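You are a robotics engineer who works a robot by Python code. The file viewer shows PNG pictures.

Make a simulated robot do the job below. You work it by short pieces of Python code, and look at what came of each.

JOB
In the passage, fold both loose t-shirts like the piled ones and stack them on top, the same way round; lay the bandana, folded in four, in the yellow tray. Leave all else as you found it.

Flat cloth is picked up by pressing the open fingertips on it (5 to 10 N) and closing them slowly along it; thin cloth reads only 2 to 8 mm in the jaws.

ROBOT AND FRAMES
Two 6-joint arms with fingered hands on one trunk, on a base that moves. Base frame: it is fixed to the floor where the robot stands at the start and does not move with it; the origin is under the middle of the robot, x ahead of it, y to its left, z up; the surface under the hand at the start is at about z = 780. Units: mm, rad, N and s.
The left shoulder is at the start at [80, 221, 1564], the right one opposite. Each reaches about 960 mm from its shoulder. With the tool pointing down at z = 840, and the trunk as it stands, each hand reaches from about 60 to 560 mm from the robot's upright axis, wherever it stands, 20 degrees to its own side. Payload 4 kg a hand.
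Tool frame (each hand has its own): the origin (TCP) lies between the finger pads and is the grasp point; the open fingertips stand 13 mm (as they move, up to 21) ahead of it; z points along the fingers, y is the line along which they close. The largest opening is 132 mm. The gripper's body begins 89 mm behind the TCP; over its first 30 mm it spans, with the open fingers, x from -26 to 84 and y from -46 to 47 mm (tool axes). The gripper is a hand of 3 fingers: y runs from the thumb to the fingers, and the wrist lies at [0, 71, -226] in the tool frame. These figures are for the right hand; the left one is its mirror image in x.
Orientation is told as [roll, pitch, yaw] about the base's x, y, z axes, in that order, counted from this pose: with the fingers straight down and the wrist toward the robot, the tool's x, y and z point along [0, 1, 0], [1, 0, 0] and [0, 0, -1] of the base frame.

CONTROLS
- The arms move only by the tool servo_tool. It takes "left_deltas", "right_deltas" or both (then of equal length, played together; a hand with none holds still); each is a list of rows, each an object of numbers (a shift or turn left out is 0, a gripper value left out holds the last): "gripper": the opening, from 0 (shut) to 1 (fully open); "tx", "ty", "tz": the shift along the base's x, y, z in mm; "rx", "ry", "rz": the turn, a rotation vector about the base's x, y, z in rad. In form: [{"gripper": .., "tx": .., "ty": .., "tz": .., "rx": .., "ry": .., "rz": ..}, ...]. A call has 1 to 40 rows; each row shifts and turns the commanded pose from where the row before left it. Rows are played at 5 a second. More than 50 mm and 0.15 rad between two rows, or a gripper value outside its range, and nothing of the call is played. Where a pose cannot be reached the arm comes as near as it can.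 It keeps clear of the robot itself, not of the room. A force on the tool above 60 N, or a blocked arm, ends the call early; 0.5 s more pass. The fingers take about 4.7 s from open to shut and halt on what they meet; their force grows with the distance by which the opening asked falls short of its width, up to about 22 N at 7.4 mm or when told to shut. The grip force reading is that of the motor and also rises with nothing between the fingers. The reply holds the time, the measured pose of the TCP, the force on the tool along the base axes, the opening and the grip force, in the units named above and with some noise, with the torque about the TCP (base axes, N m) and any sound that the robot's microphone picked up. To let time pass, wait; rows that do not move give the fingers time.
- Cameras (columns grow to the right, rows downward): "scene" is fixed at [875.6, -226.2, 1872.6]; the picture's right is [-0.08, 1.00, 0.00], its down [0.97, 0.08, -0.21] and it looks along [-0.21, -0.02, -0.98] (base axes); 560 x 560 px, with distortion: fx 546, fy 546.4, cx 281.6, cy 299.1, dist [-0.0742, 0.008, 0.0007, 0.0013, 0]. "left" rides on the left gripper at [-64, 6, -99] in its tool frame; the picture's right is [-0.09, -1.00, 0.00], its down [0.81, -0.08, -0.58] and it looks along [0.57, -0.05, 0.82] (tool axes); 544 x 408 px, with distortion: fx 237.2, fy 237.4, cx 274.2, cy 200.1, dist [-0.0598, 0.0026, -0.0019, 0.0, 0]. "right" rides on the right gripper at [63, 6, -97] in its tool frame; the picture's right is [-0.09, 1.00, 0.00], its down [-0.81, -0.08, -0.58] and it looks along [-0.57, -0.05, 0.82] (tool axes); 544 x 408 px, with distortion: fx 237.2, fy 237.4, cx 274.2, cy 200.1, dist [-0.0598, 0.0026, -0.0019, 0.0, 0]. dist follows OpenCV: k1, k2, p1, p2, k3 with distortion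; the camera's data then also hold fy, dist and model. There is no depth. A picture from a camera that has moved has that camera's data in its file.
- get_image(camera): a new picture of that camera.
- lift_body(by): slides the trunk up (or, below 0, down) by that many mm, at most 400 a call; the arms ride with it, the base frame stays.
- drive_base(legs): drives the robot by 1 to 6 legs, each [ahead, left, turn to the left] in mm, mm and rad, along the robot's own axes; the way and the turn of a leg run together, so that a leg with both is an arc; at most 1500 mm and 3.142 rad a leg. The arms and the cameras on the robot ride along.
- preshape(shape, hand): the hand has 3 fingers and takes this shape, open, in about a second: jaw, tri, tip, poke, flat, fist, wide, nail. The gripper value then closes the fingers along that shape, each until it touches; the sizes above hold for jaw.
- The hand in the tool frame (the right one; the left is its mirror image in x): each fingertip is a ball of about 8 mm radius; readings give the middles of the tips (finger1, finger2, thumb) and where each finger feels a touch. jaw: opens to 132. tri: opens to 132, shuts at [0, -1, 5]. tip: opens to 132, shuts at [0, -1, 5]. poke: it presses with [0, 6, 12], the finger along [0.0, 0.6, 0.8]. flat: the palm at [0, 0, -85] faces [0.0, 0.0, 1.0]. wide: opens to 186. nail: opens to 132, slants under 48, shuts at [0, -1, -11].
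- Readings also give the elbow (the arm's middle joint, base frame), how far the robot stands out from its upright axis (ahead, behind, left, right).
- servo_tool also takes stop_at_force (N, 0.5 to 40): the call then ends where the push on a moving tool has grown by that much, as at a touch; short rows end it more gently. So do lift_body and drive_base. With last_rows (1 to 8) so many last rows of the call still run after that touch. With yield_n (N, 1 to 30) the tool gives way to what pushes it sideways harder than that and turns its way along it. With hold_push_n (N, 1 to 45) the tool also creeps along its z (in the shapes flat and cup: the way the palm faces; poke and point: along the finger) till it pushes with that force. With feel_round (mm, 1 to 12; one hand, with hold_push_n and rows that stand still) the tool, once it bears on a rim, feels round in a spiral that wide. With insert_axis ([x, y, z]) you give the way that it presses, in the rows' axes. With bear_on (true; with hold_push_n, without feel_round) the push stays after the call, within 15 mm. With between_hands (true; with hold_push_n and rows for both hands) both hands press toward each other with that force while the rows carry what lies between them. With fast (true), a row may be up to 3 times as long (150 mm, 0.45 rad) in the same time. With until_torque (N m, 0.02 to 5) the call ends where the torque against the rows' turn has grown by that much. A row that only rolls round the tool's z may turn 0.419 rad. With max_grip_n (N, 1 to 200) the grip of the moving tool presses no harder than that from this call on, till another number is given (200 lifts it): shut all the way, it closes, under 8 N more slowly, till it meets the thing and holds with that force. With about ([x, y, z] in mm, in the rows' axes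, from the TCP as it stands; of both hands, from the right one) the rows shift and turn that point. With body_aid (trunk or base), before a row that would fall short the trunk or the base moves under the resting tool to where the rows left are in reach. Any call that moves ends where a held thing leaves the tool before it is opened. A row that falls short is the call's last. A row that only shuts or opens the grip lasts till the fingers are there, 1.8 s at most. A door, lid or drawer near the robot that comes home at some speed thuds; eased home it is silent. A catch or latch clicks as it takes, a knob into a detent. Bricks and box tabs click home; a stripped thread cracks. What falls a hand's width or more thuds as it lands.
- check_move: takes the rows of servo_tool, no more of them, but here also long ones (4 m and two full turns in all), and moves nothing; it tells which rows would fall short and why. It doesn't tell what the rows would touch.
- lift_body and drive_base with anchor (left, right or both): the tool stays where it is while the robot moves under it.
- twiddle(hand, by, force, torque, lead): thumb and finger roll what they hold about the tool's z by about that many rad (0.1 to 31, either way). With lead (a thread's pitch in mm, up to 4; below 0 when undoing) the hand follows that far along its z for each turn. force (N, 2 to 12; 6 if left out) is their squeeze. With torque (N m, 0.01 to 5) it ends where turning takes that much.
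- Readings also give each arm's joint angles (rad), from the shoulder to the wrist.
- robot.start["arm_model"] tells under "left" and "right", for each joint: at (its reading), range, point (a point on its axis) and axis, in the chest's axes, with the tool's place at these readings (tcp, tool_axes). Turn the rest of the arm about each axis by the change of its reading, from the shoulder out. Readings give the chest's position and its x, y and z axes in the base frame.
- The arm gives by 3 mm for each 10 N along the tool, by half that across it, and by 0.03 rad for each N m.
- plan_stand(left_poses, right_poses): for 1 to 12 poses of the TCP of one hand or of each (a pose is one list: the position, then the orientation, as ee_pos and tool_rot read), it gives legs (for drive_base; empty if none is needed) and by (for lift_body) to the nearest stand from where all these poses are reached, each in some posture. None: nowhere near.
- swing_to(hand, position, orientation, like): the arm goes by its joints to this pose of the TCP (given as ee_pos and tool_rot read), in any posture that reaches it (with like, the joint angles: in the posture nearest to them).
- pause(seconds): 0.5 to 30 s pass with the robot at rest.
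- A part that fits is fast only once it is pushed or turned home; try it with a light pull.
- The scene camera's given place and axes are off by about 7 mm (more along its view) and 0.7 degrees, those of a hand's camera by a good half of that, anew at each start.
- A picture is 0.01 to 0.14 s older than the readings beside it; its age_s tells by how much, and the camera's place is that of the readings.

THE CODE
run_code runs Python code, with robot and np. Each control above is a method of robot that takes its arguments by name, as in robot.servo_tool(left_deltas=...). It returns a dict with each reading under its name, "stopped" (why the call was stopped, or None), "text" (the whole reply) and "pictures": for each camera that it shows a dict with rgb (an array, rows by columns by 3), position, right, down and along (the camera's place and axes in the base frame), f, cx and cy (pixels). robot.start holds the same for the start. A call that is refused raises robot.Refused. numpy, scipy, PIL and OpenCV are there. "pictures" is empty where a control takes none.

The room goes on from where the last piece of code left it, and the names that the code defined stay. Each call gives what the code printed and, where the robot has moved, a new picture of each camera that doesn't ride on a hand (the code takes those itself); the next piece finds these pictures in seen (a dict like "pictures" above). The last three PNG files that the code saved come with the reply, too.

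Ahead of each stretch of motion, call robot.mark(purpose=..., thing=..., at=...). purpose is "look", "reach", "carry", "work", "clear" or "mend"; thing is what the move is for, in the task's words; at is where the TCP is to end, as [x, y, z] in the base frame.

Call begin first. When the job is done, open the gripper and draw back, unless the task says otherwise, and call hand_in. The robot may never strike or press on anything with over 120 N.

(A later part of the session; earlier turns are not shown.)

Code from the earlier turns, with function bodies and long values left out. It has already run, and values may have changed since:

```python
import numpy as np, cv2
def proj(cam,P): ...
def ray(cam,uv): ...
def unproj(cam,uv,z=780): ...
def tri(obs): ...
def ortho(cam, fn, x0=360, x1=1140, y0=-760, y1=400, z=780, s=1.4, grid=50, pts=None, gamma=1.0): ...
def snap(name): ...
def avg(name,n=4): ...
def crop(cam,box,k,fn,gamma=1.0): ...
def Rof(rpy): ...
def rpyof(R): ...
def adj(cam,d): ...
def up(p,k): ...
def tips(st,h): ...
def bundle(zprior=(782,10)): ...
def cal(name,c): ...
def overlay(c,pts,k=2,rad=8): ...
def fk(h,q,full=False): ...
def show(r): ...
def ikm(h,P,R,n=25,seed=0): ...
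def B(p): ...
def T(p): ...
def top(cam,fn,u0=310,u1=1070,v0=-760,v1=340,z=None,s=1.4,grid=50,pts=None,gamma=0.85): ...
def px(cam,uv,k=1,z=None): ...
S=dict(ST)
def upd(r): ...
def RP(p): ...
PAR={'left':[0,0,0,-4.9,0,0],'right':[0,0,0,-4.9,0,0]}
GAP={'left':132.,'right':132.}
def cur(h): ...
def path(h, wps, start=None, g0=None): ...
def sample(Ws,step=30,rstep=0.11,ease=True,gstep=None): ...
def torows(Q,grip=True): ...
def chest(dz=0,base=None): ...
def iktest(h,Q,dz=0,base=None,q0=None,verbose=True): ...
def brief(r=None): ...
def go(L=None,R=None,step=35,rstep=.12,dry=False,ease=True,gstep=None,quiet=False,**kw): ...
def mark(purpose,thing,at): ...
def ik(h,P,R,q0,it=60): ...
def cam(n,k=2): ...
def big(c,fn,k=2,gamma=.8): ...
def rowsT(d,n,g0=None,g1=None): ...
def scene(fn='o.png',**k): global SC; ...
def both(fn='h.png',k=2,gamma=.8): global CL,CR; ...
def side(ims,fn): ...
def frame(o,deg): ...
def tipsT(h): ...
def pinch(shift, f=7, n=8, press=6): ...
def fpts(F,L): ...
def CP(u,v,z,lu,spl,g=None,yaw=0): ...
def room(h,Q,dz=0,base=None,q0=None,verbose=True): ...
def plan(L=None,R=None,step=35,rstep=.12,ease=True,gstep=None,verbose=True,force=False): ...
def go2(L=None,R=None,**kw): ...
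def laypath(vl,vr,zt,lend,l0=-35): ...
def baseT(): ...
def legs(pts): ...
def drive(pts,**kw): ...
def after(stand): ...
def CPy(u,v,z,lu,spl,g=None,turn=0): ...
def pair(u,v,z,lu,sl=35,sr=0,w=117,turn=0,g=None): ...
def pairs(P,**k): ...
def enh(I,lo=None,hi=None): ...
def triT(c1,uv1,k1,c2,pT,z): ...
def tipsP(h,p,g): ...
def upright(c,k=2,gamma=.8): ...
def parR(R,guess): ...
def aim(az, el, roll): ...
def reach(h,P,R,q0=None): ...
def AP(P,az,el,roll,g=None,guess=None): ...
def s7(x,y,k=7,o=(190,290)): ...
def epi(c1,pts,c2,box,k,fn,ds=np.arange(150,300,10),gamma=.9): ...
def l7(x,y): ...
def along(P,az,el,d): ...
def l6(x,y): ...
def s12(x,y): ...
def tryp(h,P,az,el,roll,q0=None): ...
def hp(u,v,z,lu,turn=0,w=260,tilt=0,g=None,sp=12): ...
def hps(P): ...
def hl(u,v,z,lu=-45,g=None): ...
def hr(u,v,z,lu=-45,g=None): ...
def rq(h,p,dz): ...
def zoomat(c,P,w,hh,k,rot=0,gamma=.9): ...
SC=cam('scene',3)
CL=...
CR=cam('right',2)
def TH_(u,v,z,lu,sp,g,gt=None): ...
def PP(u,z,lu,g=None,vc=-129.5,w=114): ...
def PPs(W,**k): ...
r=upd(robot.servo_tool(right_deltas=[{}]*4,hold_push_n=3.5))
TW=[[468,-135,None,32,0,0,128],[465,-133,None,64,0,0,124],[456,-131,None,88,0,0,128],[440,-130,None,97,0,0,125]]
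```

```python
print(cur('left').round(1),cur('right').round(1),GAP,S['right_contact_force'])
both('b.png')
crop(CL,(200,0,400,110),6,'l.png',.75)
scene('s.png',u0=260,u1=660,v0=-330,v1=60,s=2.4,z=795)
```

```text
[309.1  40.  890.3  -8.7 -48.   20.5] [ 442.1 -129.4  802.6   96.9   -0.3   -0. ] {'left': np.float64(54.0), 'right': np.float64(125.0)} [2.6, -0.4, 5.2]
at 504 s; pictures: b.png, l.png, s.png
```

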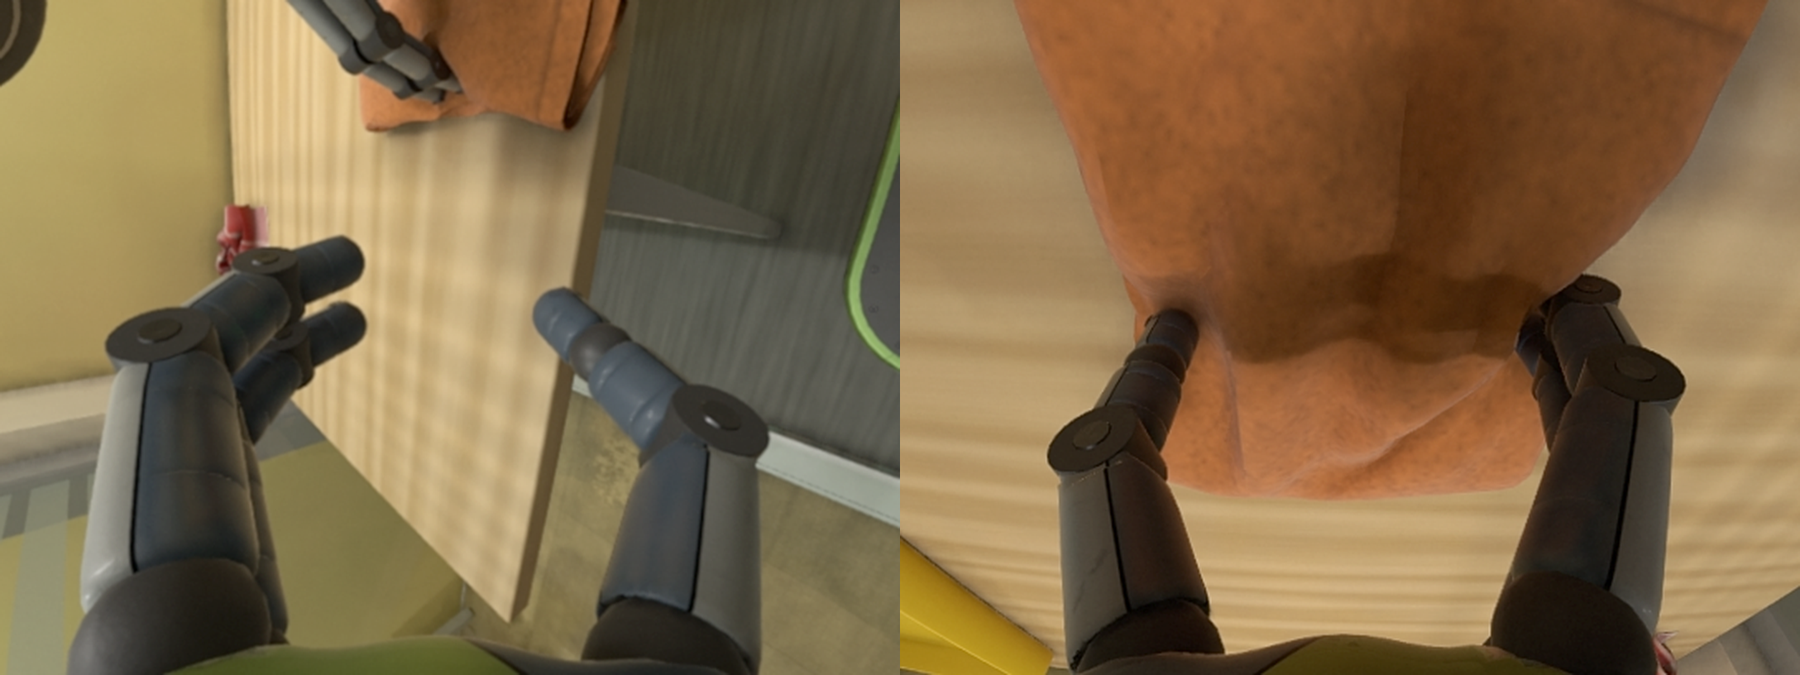

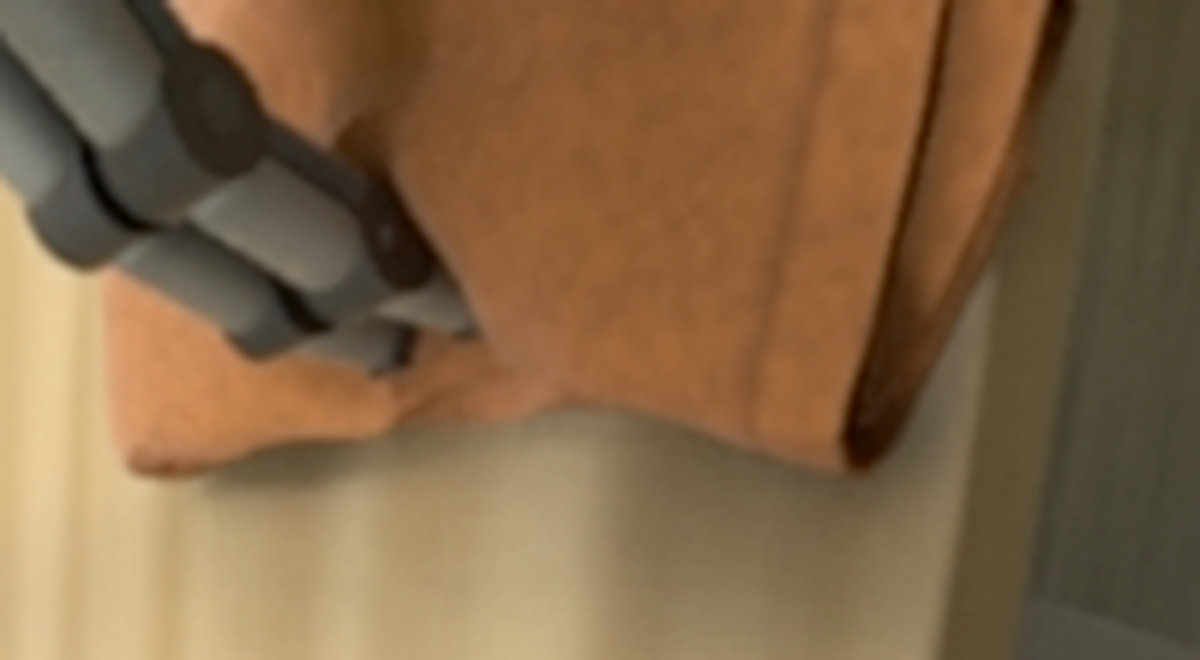

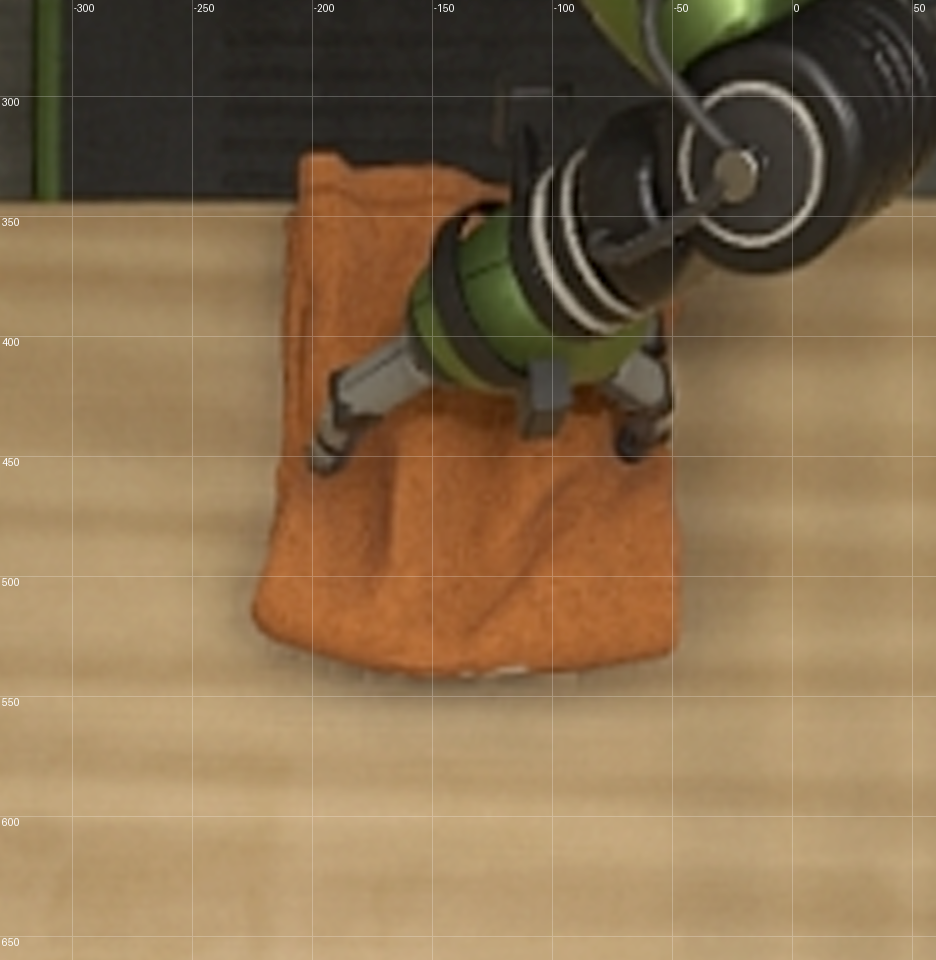

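```python
TW=[[422,-129.5,None,99.5,0,0,129],[405,-129.5,None,101,0,0,132]]
go2(None,TW,step=9,rstep=.11,hold_push_n=3.2)
both('b.png')
scene('s.png',u0=240,u1=640,v0=-330,v1=60,s=2.4,z=795)
print(tipsT('right'))
```

```text
left [309.1  40.  890.5  -8.7 -48.   20.5] F [2.8, -2.3, 1.4] gap 53.4 grip 0.2
right [ 404.1 -129.5  801.4  100.8    0.    -0.2] F [2.1, 0.4, 2.7] gap 131.9 grip 0.1
t 506.2 stopped None chest z 1503.4 base [5.9, -84.9, 0.078]
  > right joints allow a turn about the tool's z of: [0.873, -1.745]
  > stops so far: 1
[[ 378.483  -59.233  796.695]
 [ 401.714  -53.469  795.6  ]
 [ 418.522 -204.402  797.095]]
at 506 s; pictures: scene, b.png, s.png
```

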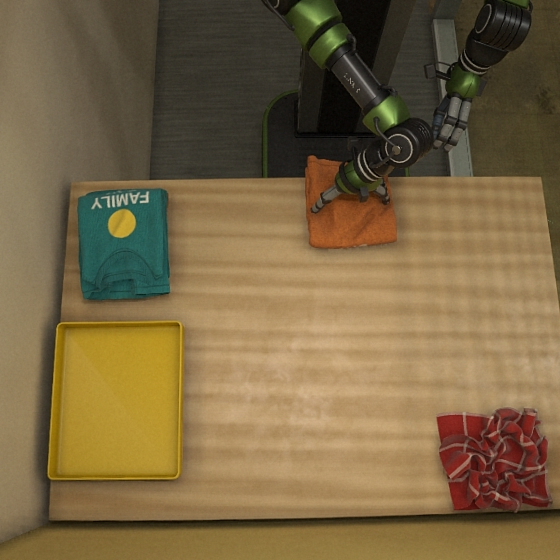

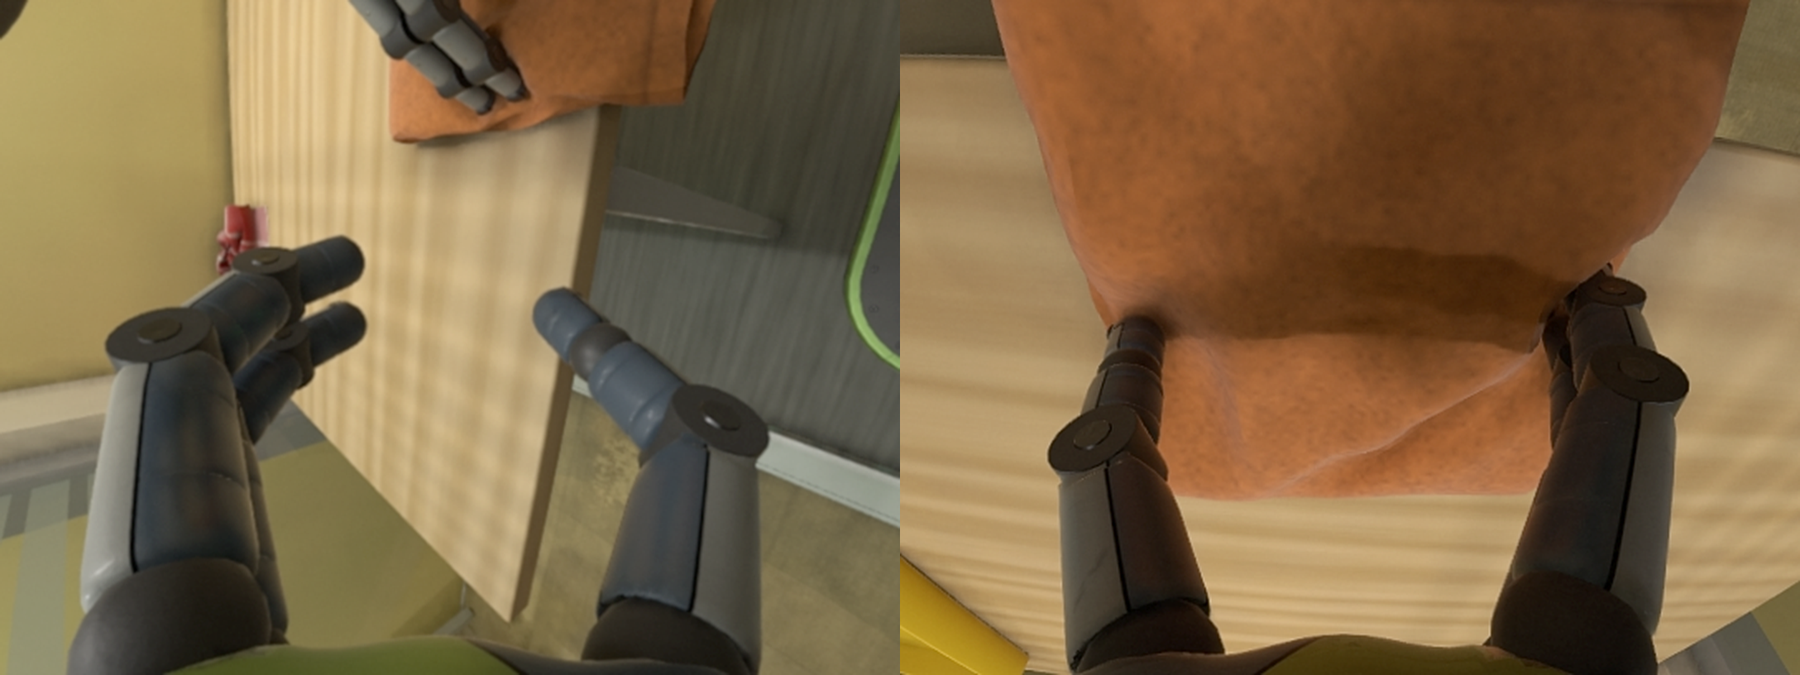

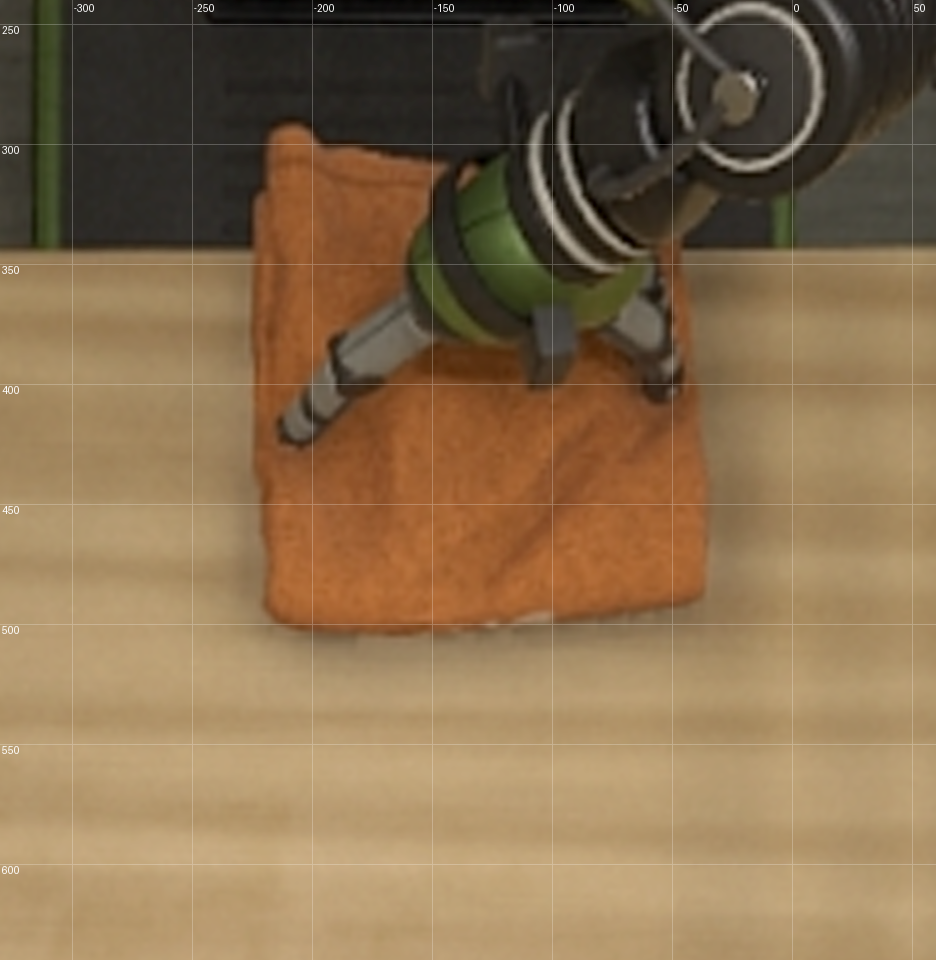

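```python
vc=-135
Lp=CP(281,vc+58,797,-58,18,62);Rp=CP(281,vc-58,797,-58,-14,62)
L=[CP(309,40,890,-50,18,54),CP(305,32,886,-50,18,56),CP(292,0,865,-53,18,58),CP(281,-50,825,-56,18,62),Lp]
R=[[404,-129.5,835,101,0,0,132],[380,-160,878,62,-14,-4,112],CP(320,-190,885,-38,-12,85,25),CP(277,-194,835,-54,-14,66,5),Rp]
if plan(L,R,step=35,rstep=.14):
    mark('reach','folded orange t-shirt, open end',[327,vc,790])
    go2(L,R,step=35,rstep=.14)
    scene('s.png',u0=220,u1=620,v0=-330,v1=60,s=2.4,z=790)
    both('b.png')
    print(tipsT('left'),tipsT('right'))
```

```text
22 rows every row is in reach
left OK bad [] elbow v 181..288 u -129..24 z>1151 | wrist v -7..110 u 136..191 z>971 | cam v>-122 | j3>1.61 j5<1.18 j6<1.07
right OK bad [(8, 2, np.float64(0.01))] elbow v -457..-263 u -81..133 z>1125 | wrist v -248..-60 u 133..391 z>973 | cam v>-140 | j3>1.28 j5<2.01 j6<1.14
left [280.6 -77.1 796.9  -9.8 -55.8  21.4] F [3.5, -2.5, 1.8] gap 60.9 grip 0.0
right [ 280.2 -194.2  796.2    8.1  -56.4  -16.7] F [-1.9, 1.8, 1.6] gap 61.5 grip 0.1
t 511.9 stopped None chest z 1503.4 base [5.9, -84.9, 0.078]
  > left joints allow a turn about the tool's z of: [4.538, -0.698]
  > right joints allow a turn about the tool's z of: [1.222, -2.793]
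  > stops so far: 1
[[301.984 -89.806 828.558]
 [307.858 -67.076 825.229]
 [263.78  -78.743 761.806]] [[ 302.71  -180.909  827.811]
 [ 309.16  -204.403  825.679]
 [ 261.461 -193.866  760.275]]
at 512 s; pictures: scene, s.png, b.png
```

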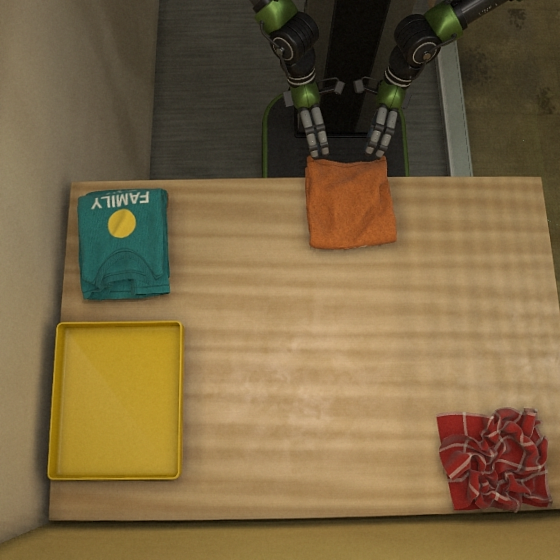

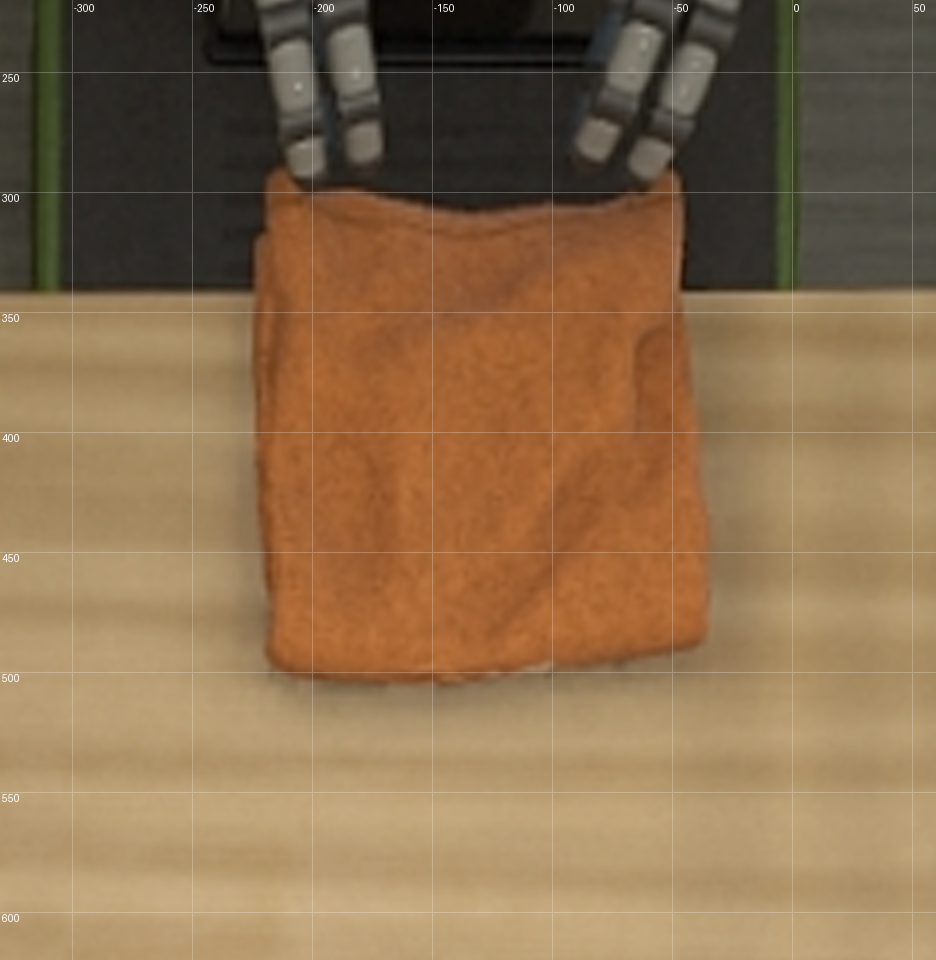

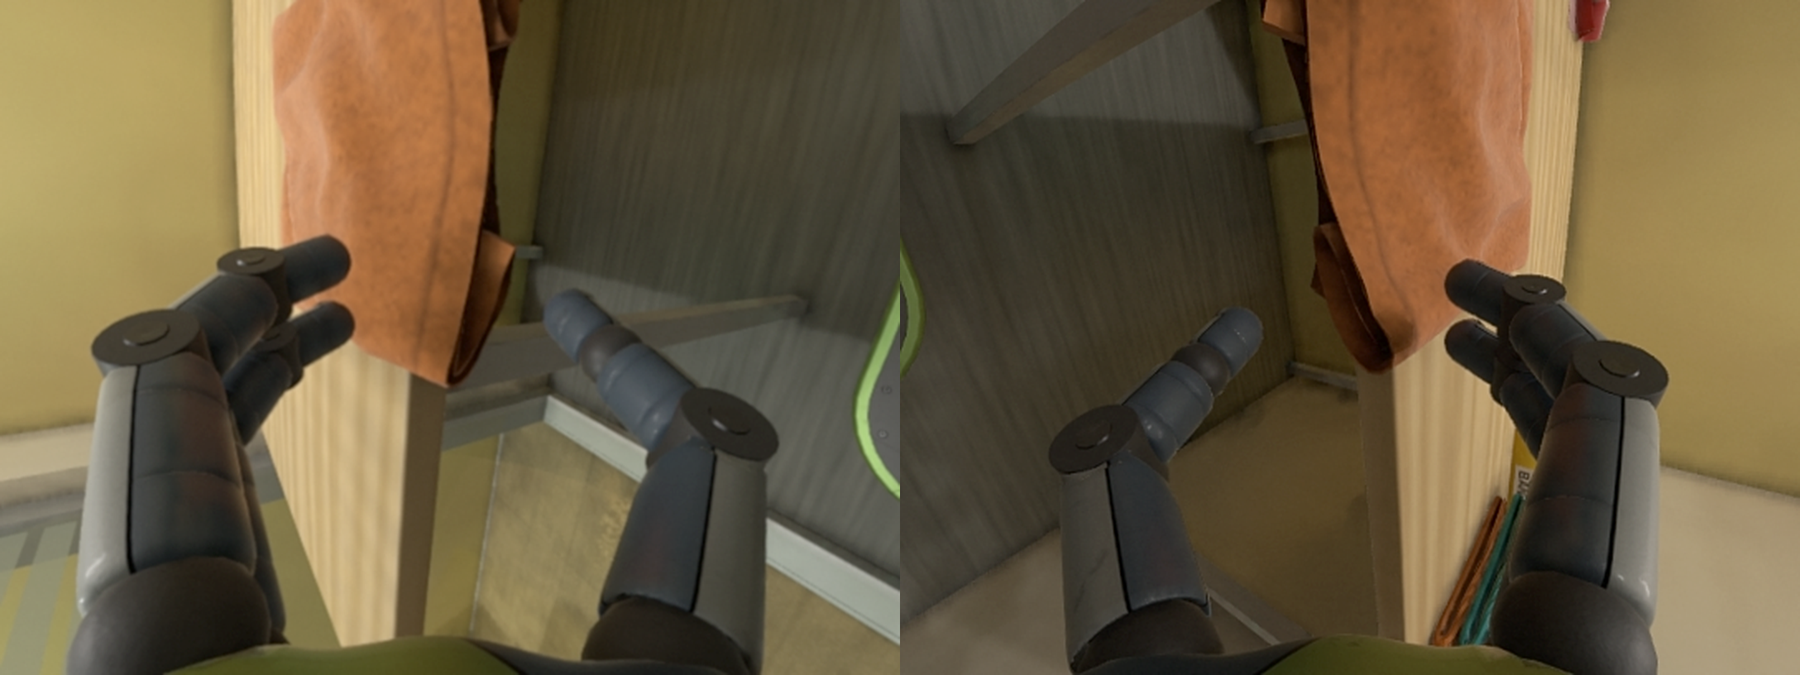

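```python
k=900/544
for nm,a,b in (('L corner',(515,246),(1262-900,20)),('R corner',(492,48),(1316-900,226))):
    P,e=tri([(CL,up(a,k)),(CR,up(b,k))]);print(nm,T(P).round(0),np.round(e,1))
for c,P in ((CL,((498,130),(497,200),(515,30),(503,290))),(CR,((392,90),(415,170),(412,288),(440,340)))):
    for p in P:
        d=ray(c,up(p,k));print(p,[T(np.array(c['position'])+dd*d).round(0).tolist() for dd in(150,170,190)])
side([crop(CL,(250,0,350,250),4,None,.55),crop(CR,(200,0,310,250),4,None,.55)],'z.png')
```

```text
L corner [292. -97. 764.] [0.2 0.2]
R corner [ 306. -162.  770.] [3.3 3.3]
(498, 130) [[301.0, -135.0, 771.0], [317.0, -139.0, 759.0], [332.0, -143.0, 747.0]]
(497, 200) [[302.0, -112.0, 768.0], [317.0, -113.0, 755.0], [333.0, -114.0, 742.0]]
(515, 30) [[294.0, -163.0, 775.0], [308.0, -170.0, 763.0], [323.0, -177.0, 751.0]]
(503, 290) [[296.0, -80.0, 764.0], [311.0, -77.0, 751.0], [325.0, -73.0, 738.0]]
(392, 90) [[296.0, -118.0, 770.0], [311.0, -114.0, 757.0], [326.0, -110.0, 745.0]]
(415, 170) [[301.0, -143.0, 772.0], [317.0, -142.0, 759.0], [333.0, -142.0, 747.0]]
(412, 288) [[294.0, -185.0, 770.0], [309.0, -189.0, 757.0], [324.0, -194.0, 745.0]]
(440, 340) [[295.0, -204.0, 781.0], [309.0, -212.0, 769.0], [324.0, -219.0, 758.0]]
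at 512 s; pictures: z.png
```

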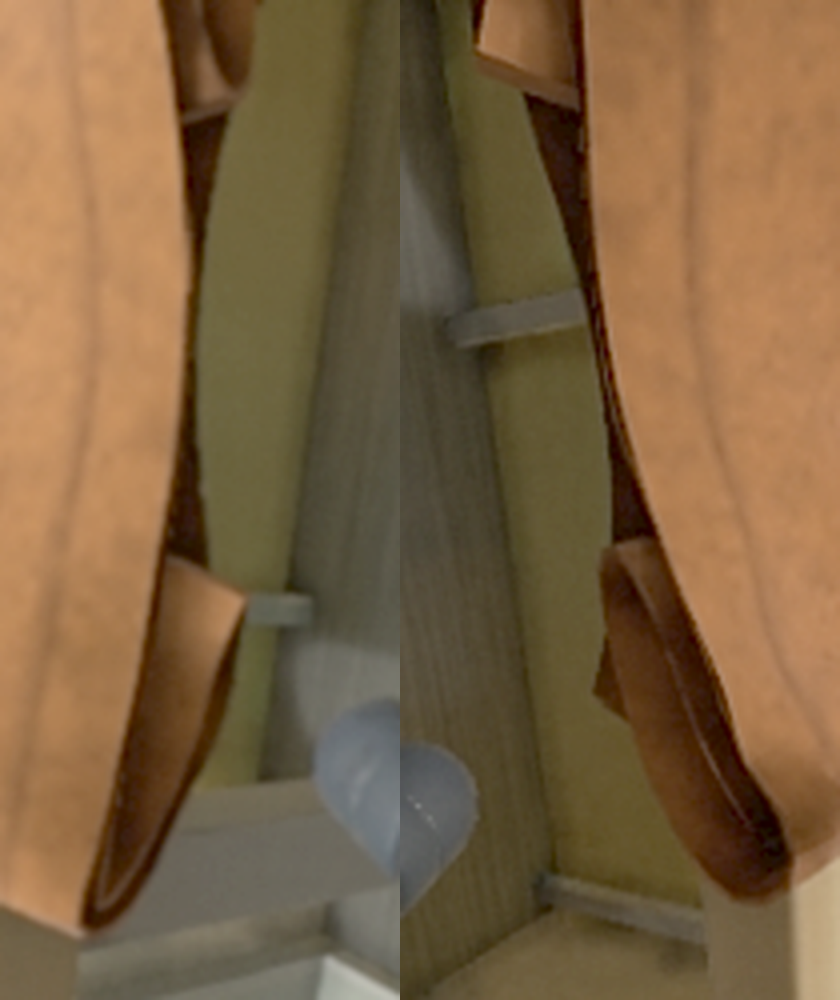

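```python
vl,vr=-78,-193
W=[(280,738,-60,76),(305,729,-62,86),(332,730,-62,86),(329,747,-62,72),(327.5,764,-62,56),(327,779,-62,40),(327,787,-62,28)]
L=[TH_(u,vl,z,lu,18,g) for u,z,lu,g in W];R=[TH_(u,vr,z,lu,-14,g) for u,z,lu,g in W]
go2(L,R,step=12,gstep=5.5)
both('b.png')
print(tipsT('left'),tipsT('right'))
scene('s.png',u0=220,u1=620,v0=-330,v1=60,s=2.4,z=795)
```

```text
left [334.5 -76.2 808.8 -11.3 -59.7  22.1] F [3.5, -2.7, 2.1] gap 27.5 grip 0.0
right [ 334.2 -193.9  808.7    8.6  -60.3  -17.5] F [-2.3, 1.7, 0.7] gap 28.2 grip 0.1
t 516.8 stopped None chest z 1503.4 base [5.9, -84.9, 0.078]
  > left_touch: [-, -, [5.3, -24.8, 12.8]]
  > left joints allow a turn about the tool's z of: [3.84, -1.745]
  > right joints allow a turn about the tool's z of: [2.443, -3.491]
  > stops so far: 1
[[346.192 -89.09  827.558]
 [352.236 -67.103 823.818]
 [326.657 -77.262 787.956]] [[ 346.006 -181.225  827.199]
 [ 351.448 -203.918  824.41 ]
 [ 326.157 -192.505  786.787]]
at 517 s; pictures: scene, b.png, s.png
```

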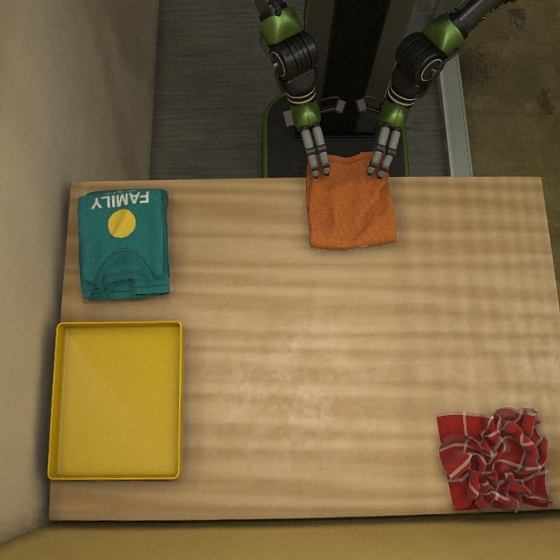

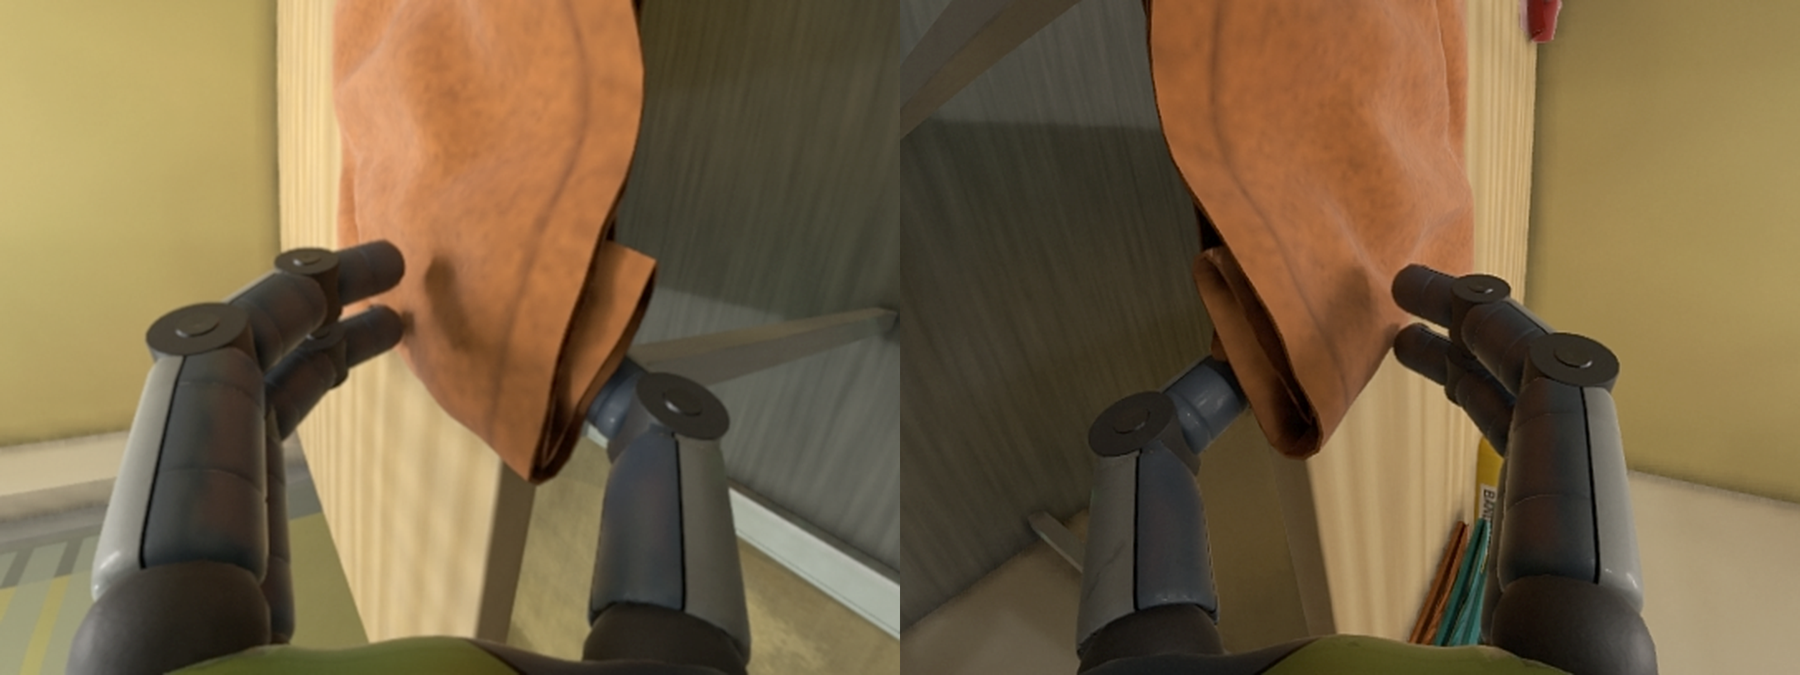

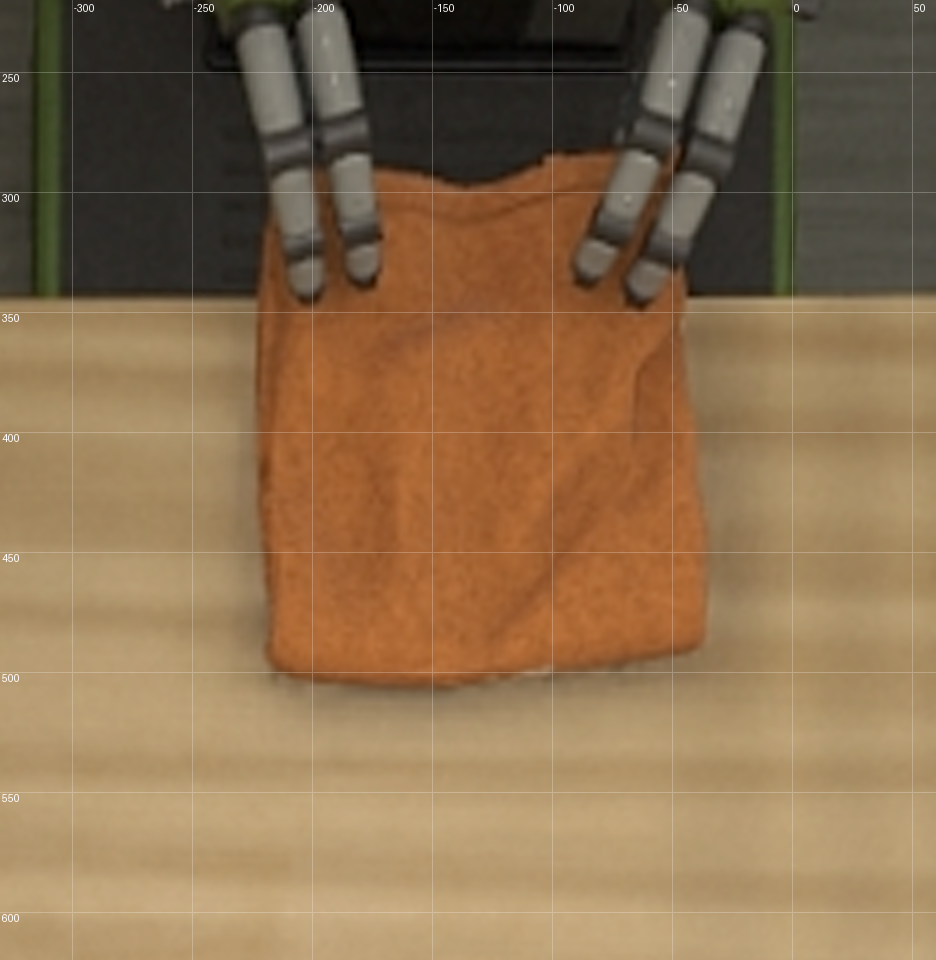

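```python
go2([CP(331,-77,806,-62,18,0)],[CP(331,-193,806,-62,-14,0)],gstep=4,quiet=True)
r=upd(robot.servo_tool(left_deltas=[{}]*2,right_deltas=[{}]*2));brief(r)
L,R=PPs([(333,835,-58),(345,880,-52)],vc=-135,w=116)
mark('carry','folded orange t-shirt to the pile',[544,-595,860])
go2(L,R,step=20)
both('b.png')
scene('s.png',u0=220,u1=620,v0=-330,v1=60,s=2.4,z=795)
```

```text
left [331.3 -77.2 805.9 -10.6 -59.4  21.5] F [3.7, -2.5, 1.8] gap 11.6 grip 21.7
right [ 330.8 -193.   805.5    8.2  -61.   -17. ] F [-1.8, 1.8, 1.5] gap 13.3 grip 21.3
t 520.1 stopped None chest z 1503.4 base [5.9, -84.9, 0.078]
  > left_mean force: [3.57, -2.38, 1.82]
  > right_mean force: [-1.8, 1.8, 1.43]
  > left joints allow a turn about the tool's z of: [4.014, -0.873]
  > right joints allow a turn about the tool's z of: [2.443, -3.491]
  > stops so far: 1
left [344.8 -77.2 880.4  -9.1 -50.   21.2] F [2.8, -2.3, 1.1] gap 11.6 grip 22.1
right [ 344.9 -193.1  880.1    6.9  -50.9  -16.1] F [-2.1, 1.7, 0.6] gap 13.3 grip 22.2
t 522.4 stopped None chest z 1503.4 base [5.9, -84.9, 0.078]
  > left joints allow a turn about the tool's z of: [3.84, -1.745]
  > right joints allow a turn about the tool's z of: [2.618, -3.491]
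  > stops so far: 1
at 526 s; pictures: scene, b.png, s.png
```

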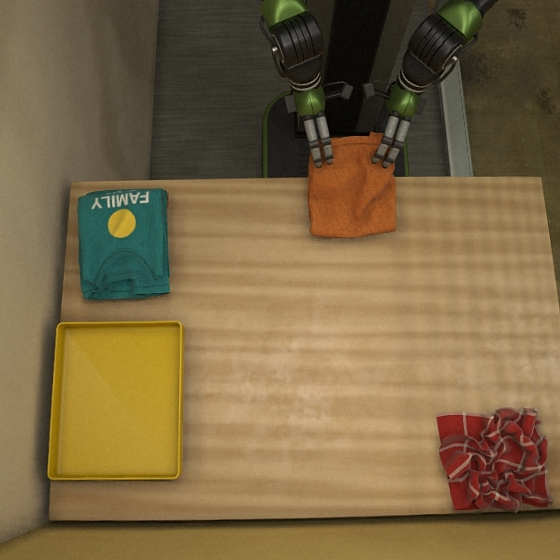

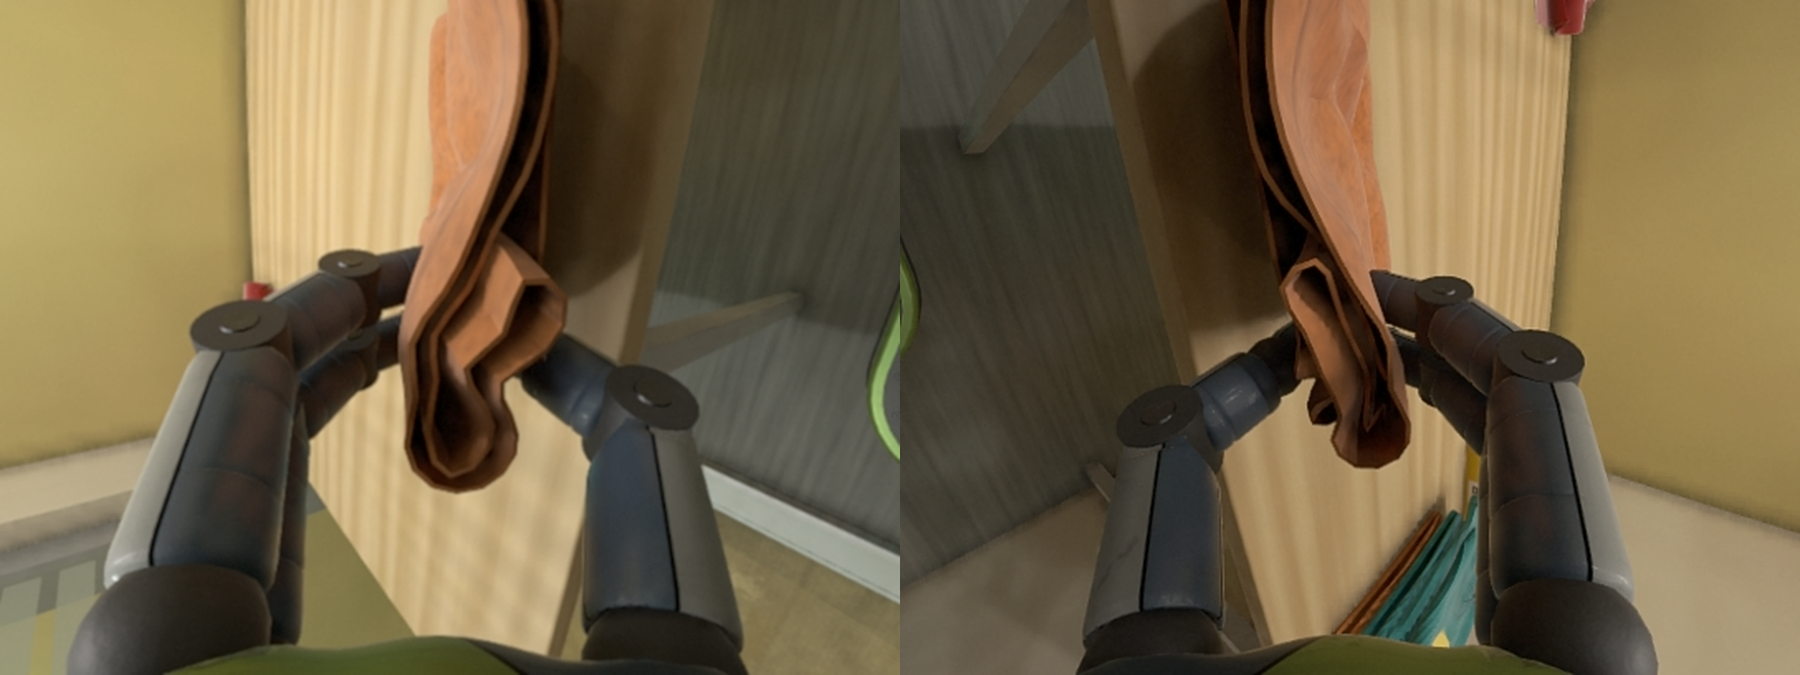

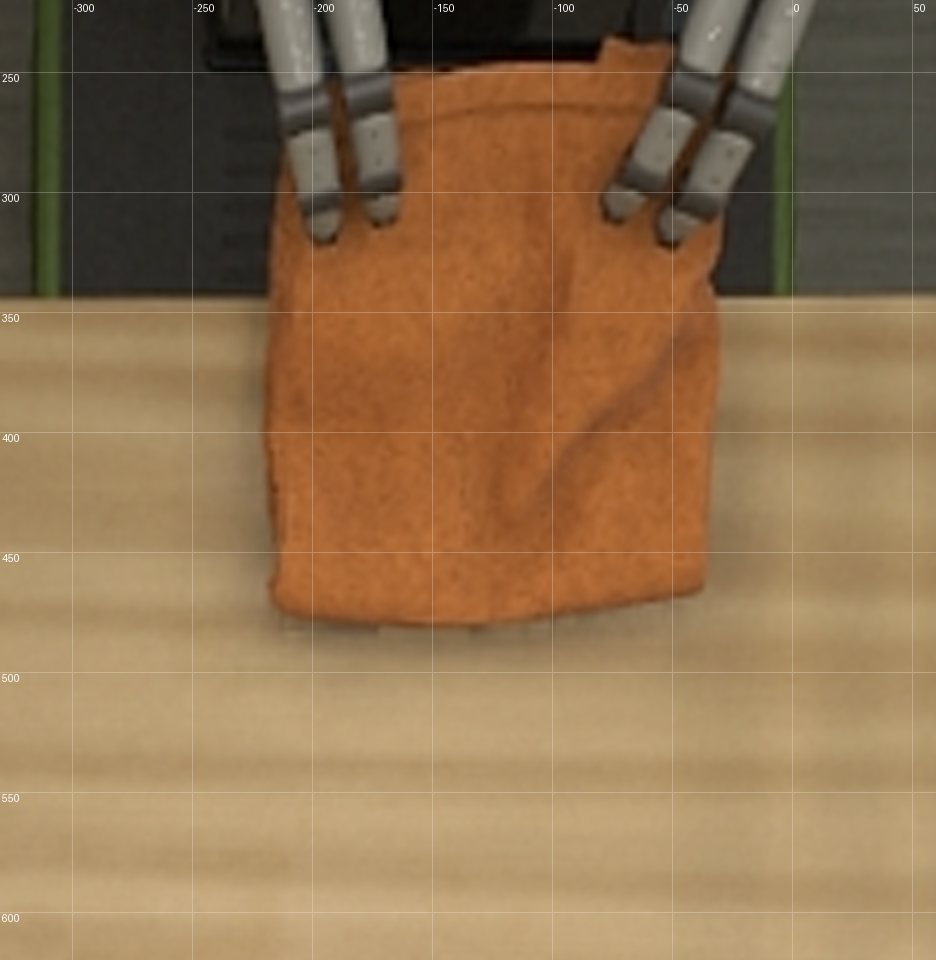

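```python
top(SC,'p.png',u0=330,u1=700,v0=-770,v1=-440,z=828,s=2.8,grid=25)
```

```text
at 526 s; pictures: p.png
```

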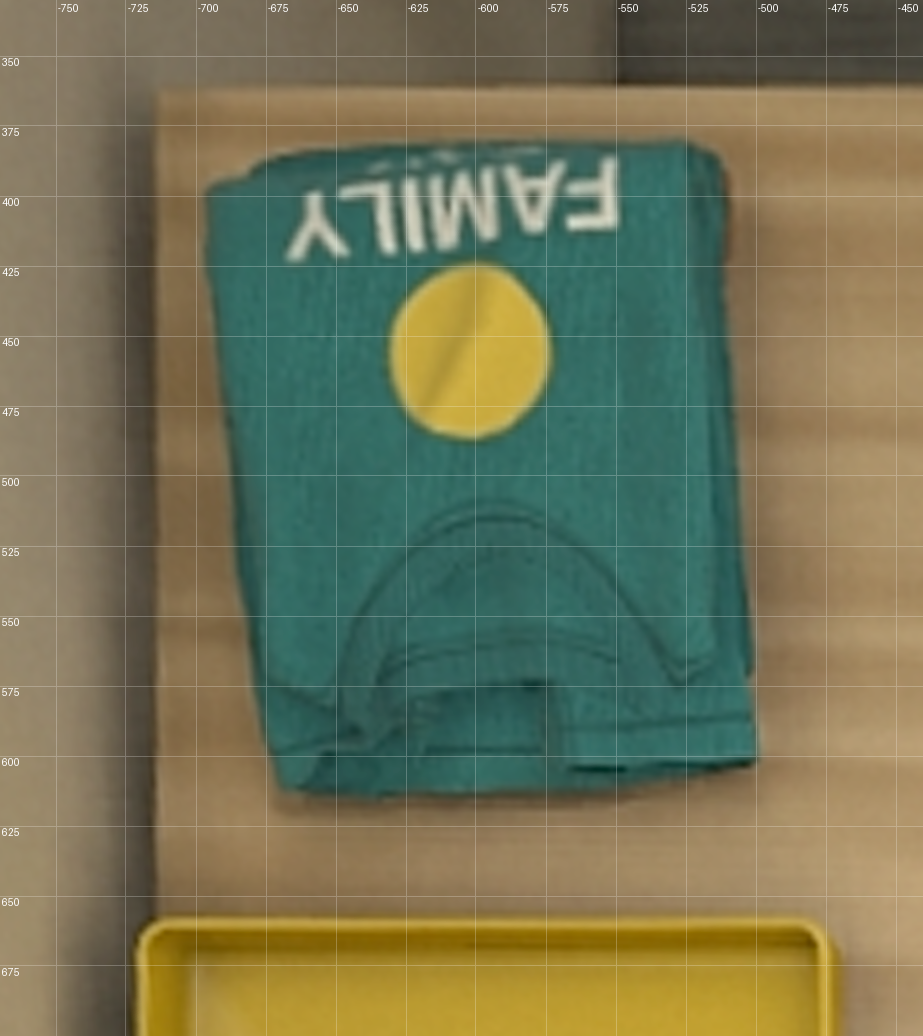

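```python
ST=(110,-385,-14)
def toNow(u,v,turn,stand=ST):
    p=baseT();a=np.radians(p[2]-stand[2]);d=np.array([u,v])-stand[:2]
    return p[0]+np.cos(a)*d[0]-np.sin(a)*d[1],p[1]+np.sin(a)*d[0]+np.cos(a)*d[1],turn+p[2]-stand[2]
un,vn,tn=toNow(358,-604,3);print(un,vn,tn)
X=[pair(360,-137,925,-45,20,-13,116,0),pair(362,-148,962,-39,23,-10,116,2),pair(335,-195,968,-37,27,-6,116,9),pair(un,vn,968,-35,31,-3,116,tn)]
L=[x[0] for x in X];R=[x[1] for x in X]
if plan(L,R,step=25):
    go2(L,R,step=22)
    r=upd(robot.lift_body(by=65))
    for h in('left','right'): PAR[h]=list(cur(h))
    brief(r);print(after((38,-296,0)),after(ST))
    both('b.png')
```

```text
291.0855232739706 -239.7957872405584 16.56907080202042
11 rows every row is in reach
left OK bad [] elbow v 189..229 u -19..35 z>1136 | wrist v -88..-2 u 191..280 z>1068 | cam v>-220 | j3>1.91 j5<1.63 j6<1.06
right OK bad [] elbow v -377..-286 u -98..-49 z>1147 | wrist v -327..-245 u 216..282 z>1070 | cam v>-239 | j3>1.98 j5<1.86 j6<0.44
left [ 273.7 -184.5  967.4    6.9  -39.5   22.1] F [2.6, -2.0, 0.8] gap 11.2 grip 21.8
right [ 308.  -295.   967.8   17.3  -32.4  -12.9] F [-1.3, 1.6, 0.4] gap 13.3 grip 22.1
t 534.0 stopped None chest z 1503.4 base [5.9, -84.9, 0.078]
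  > left joints allow a turn about the tool's z of: [4.538, -1.222]
  > right joints allow a turn about the tool's z of: [0.175, -2.269]
  > stops so far: 1
left [ 274.6 -183.8 1031.6    6.9  -39.4   22.2] F [2.5, -2.6, 0.6] gap 11.2 grip 22.4
right [ 308.1 -294.8 1032.    17.2  -32.5  -12.8] F [-1.0, 1.1, 0.8] gap 13.3 grip 22.3
t 535.7 stopped None chest z 1568.3 base [5.9, -84.9, 0.078]
  > stops so far: 1
{'left elbow': array([  75.,    8., 1201.]), 'left tcp': array([ 315., -393., 1032.]), 'right elbow': array([ -57., -499., 1234.]), 'right tcp': array([ 349., -503., 1032.])} {'left elbow': array([ 219.,  -99., 1201.]), 'left tcp': array([ 355., -546., 1032.]), 'right elbow': array([ -31., -559., 1234.]), 'right tcp': array([ 362., -661., 1032.])}
at 537 s; pictures: scene, b.png
```

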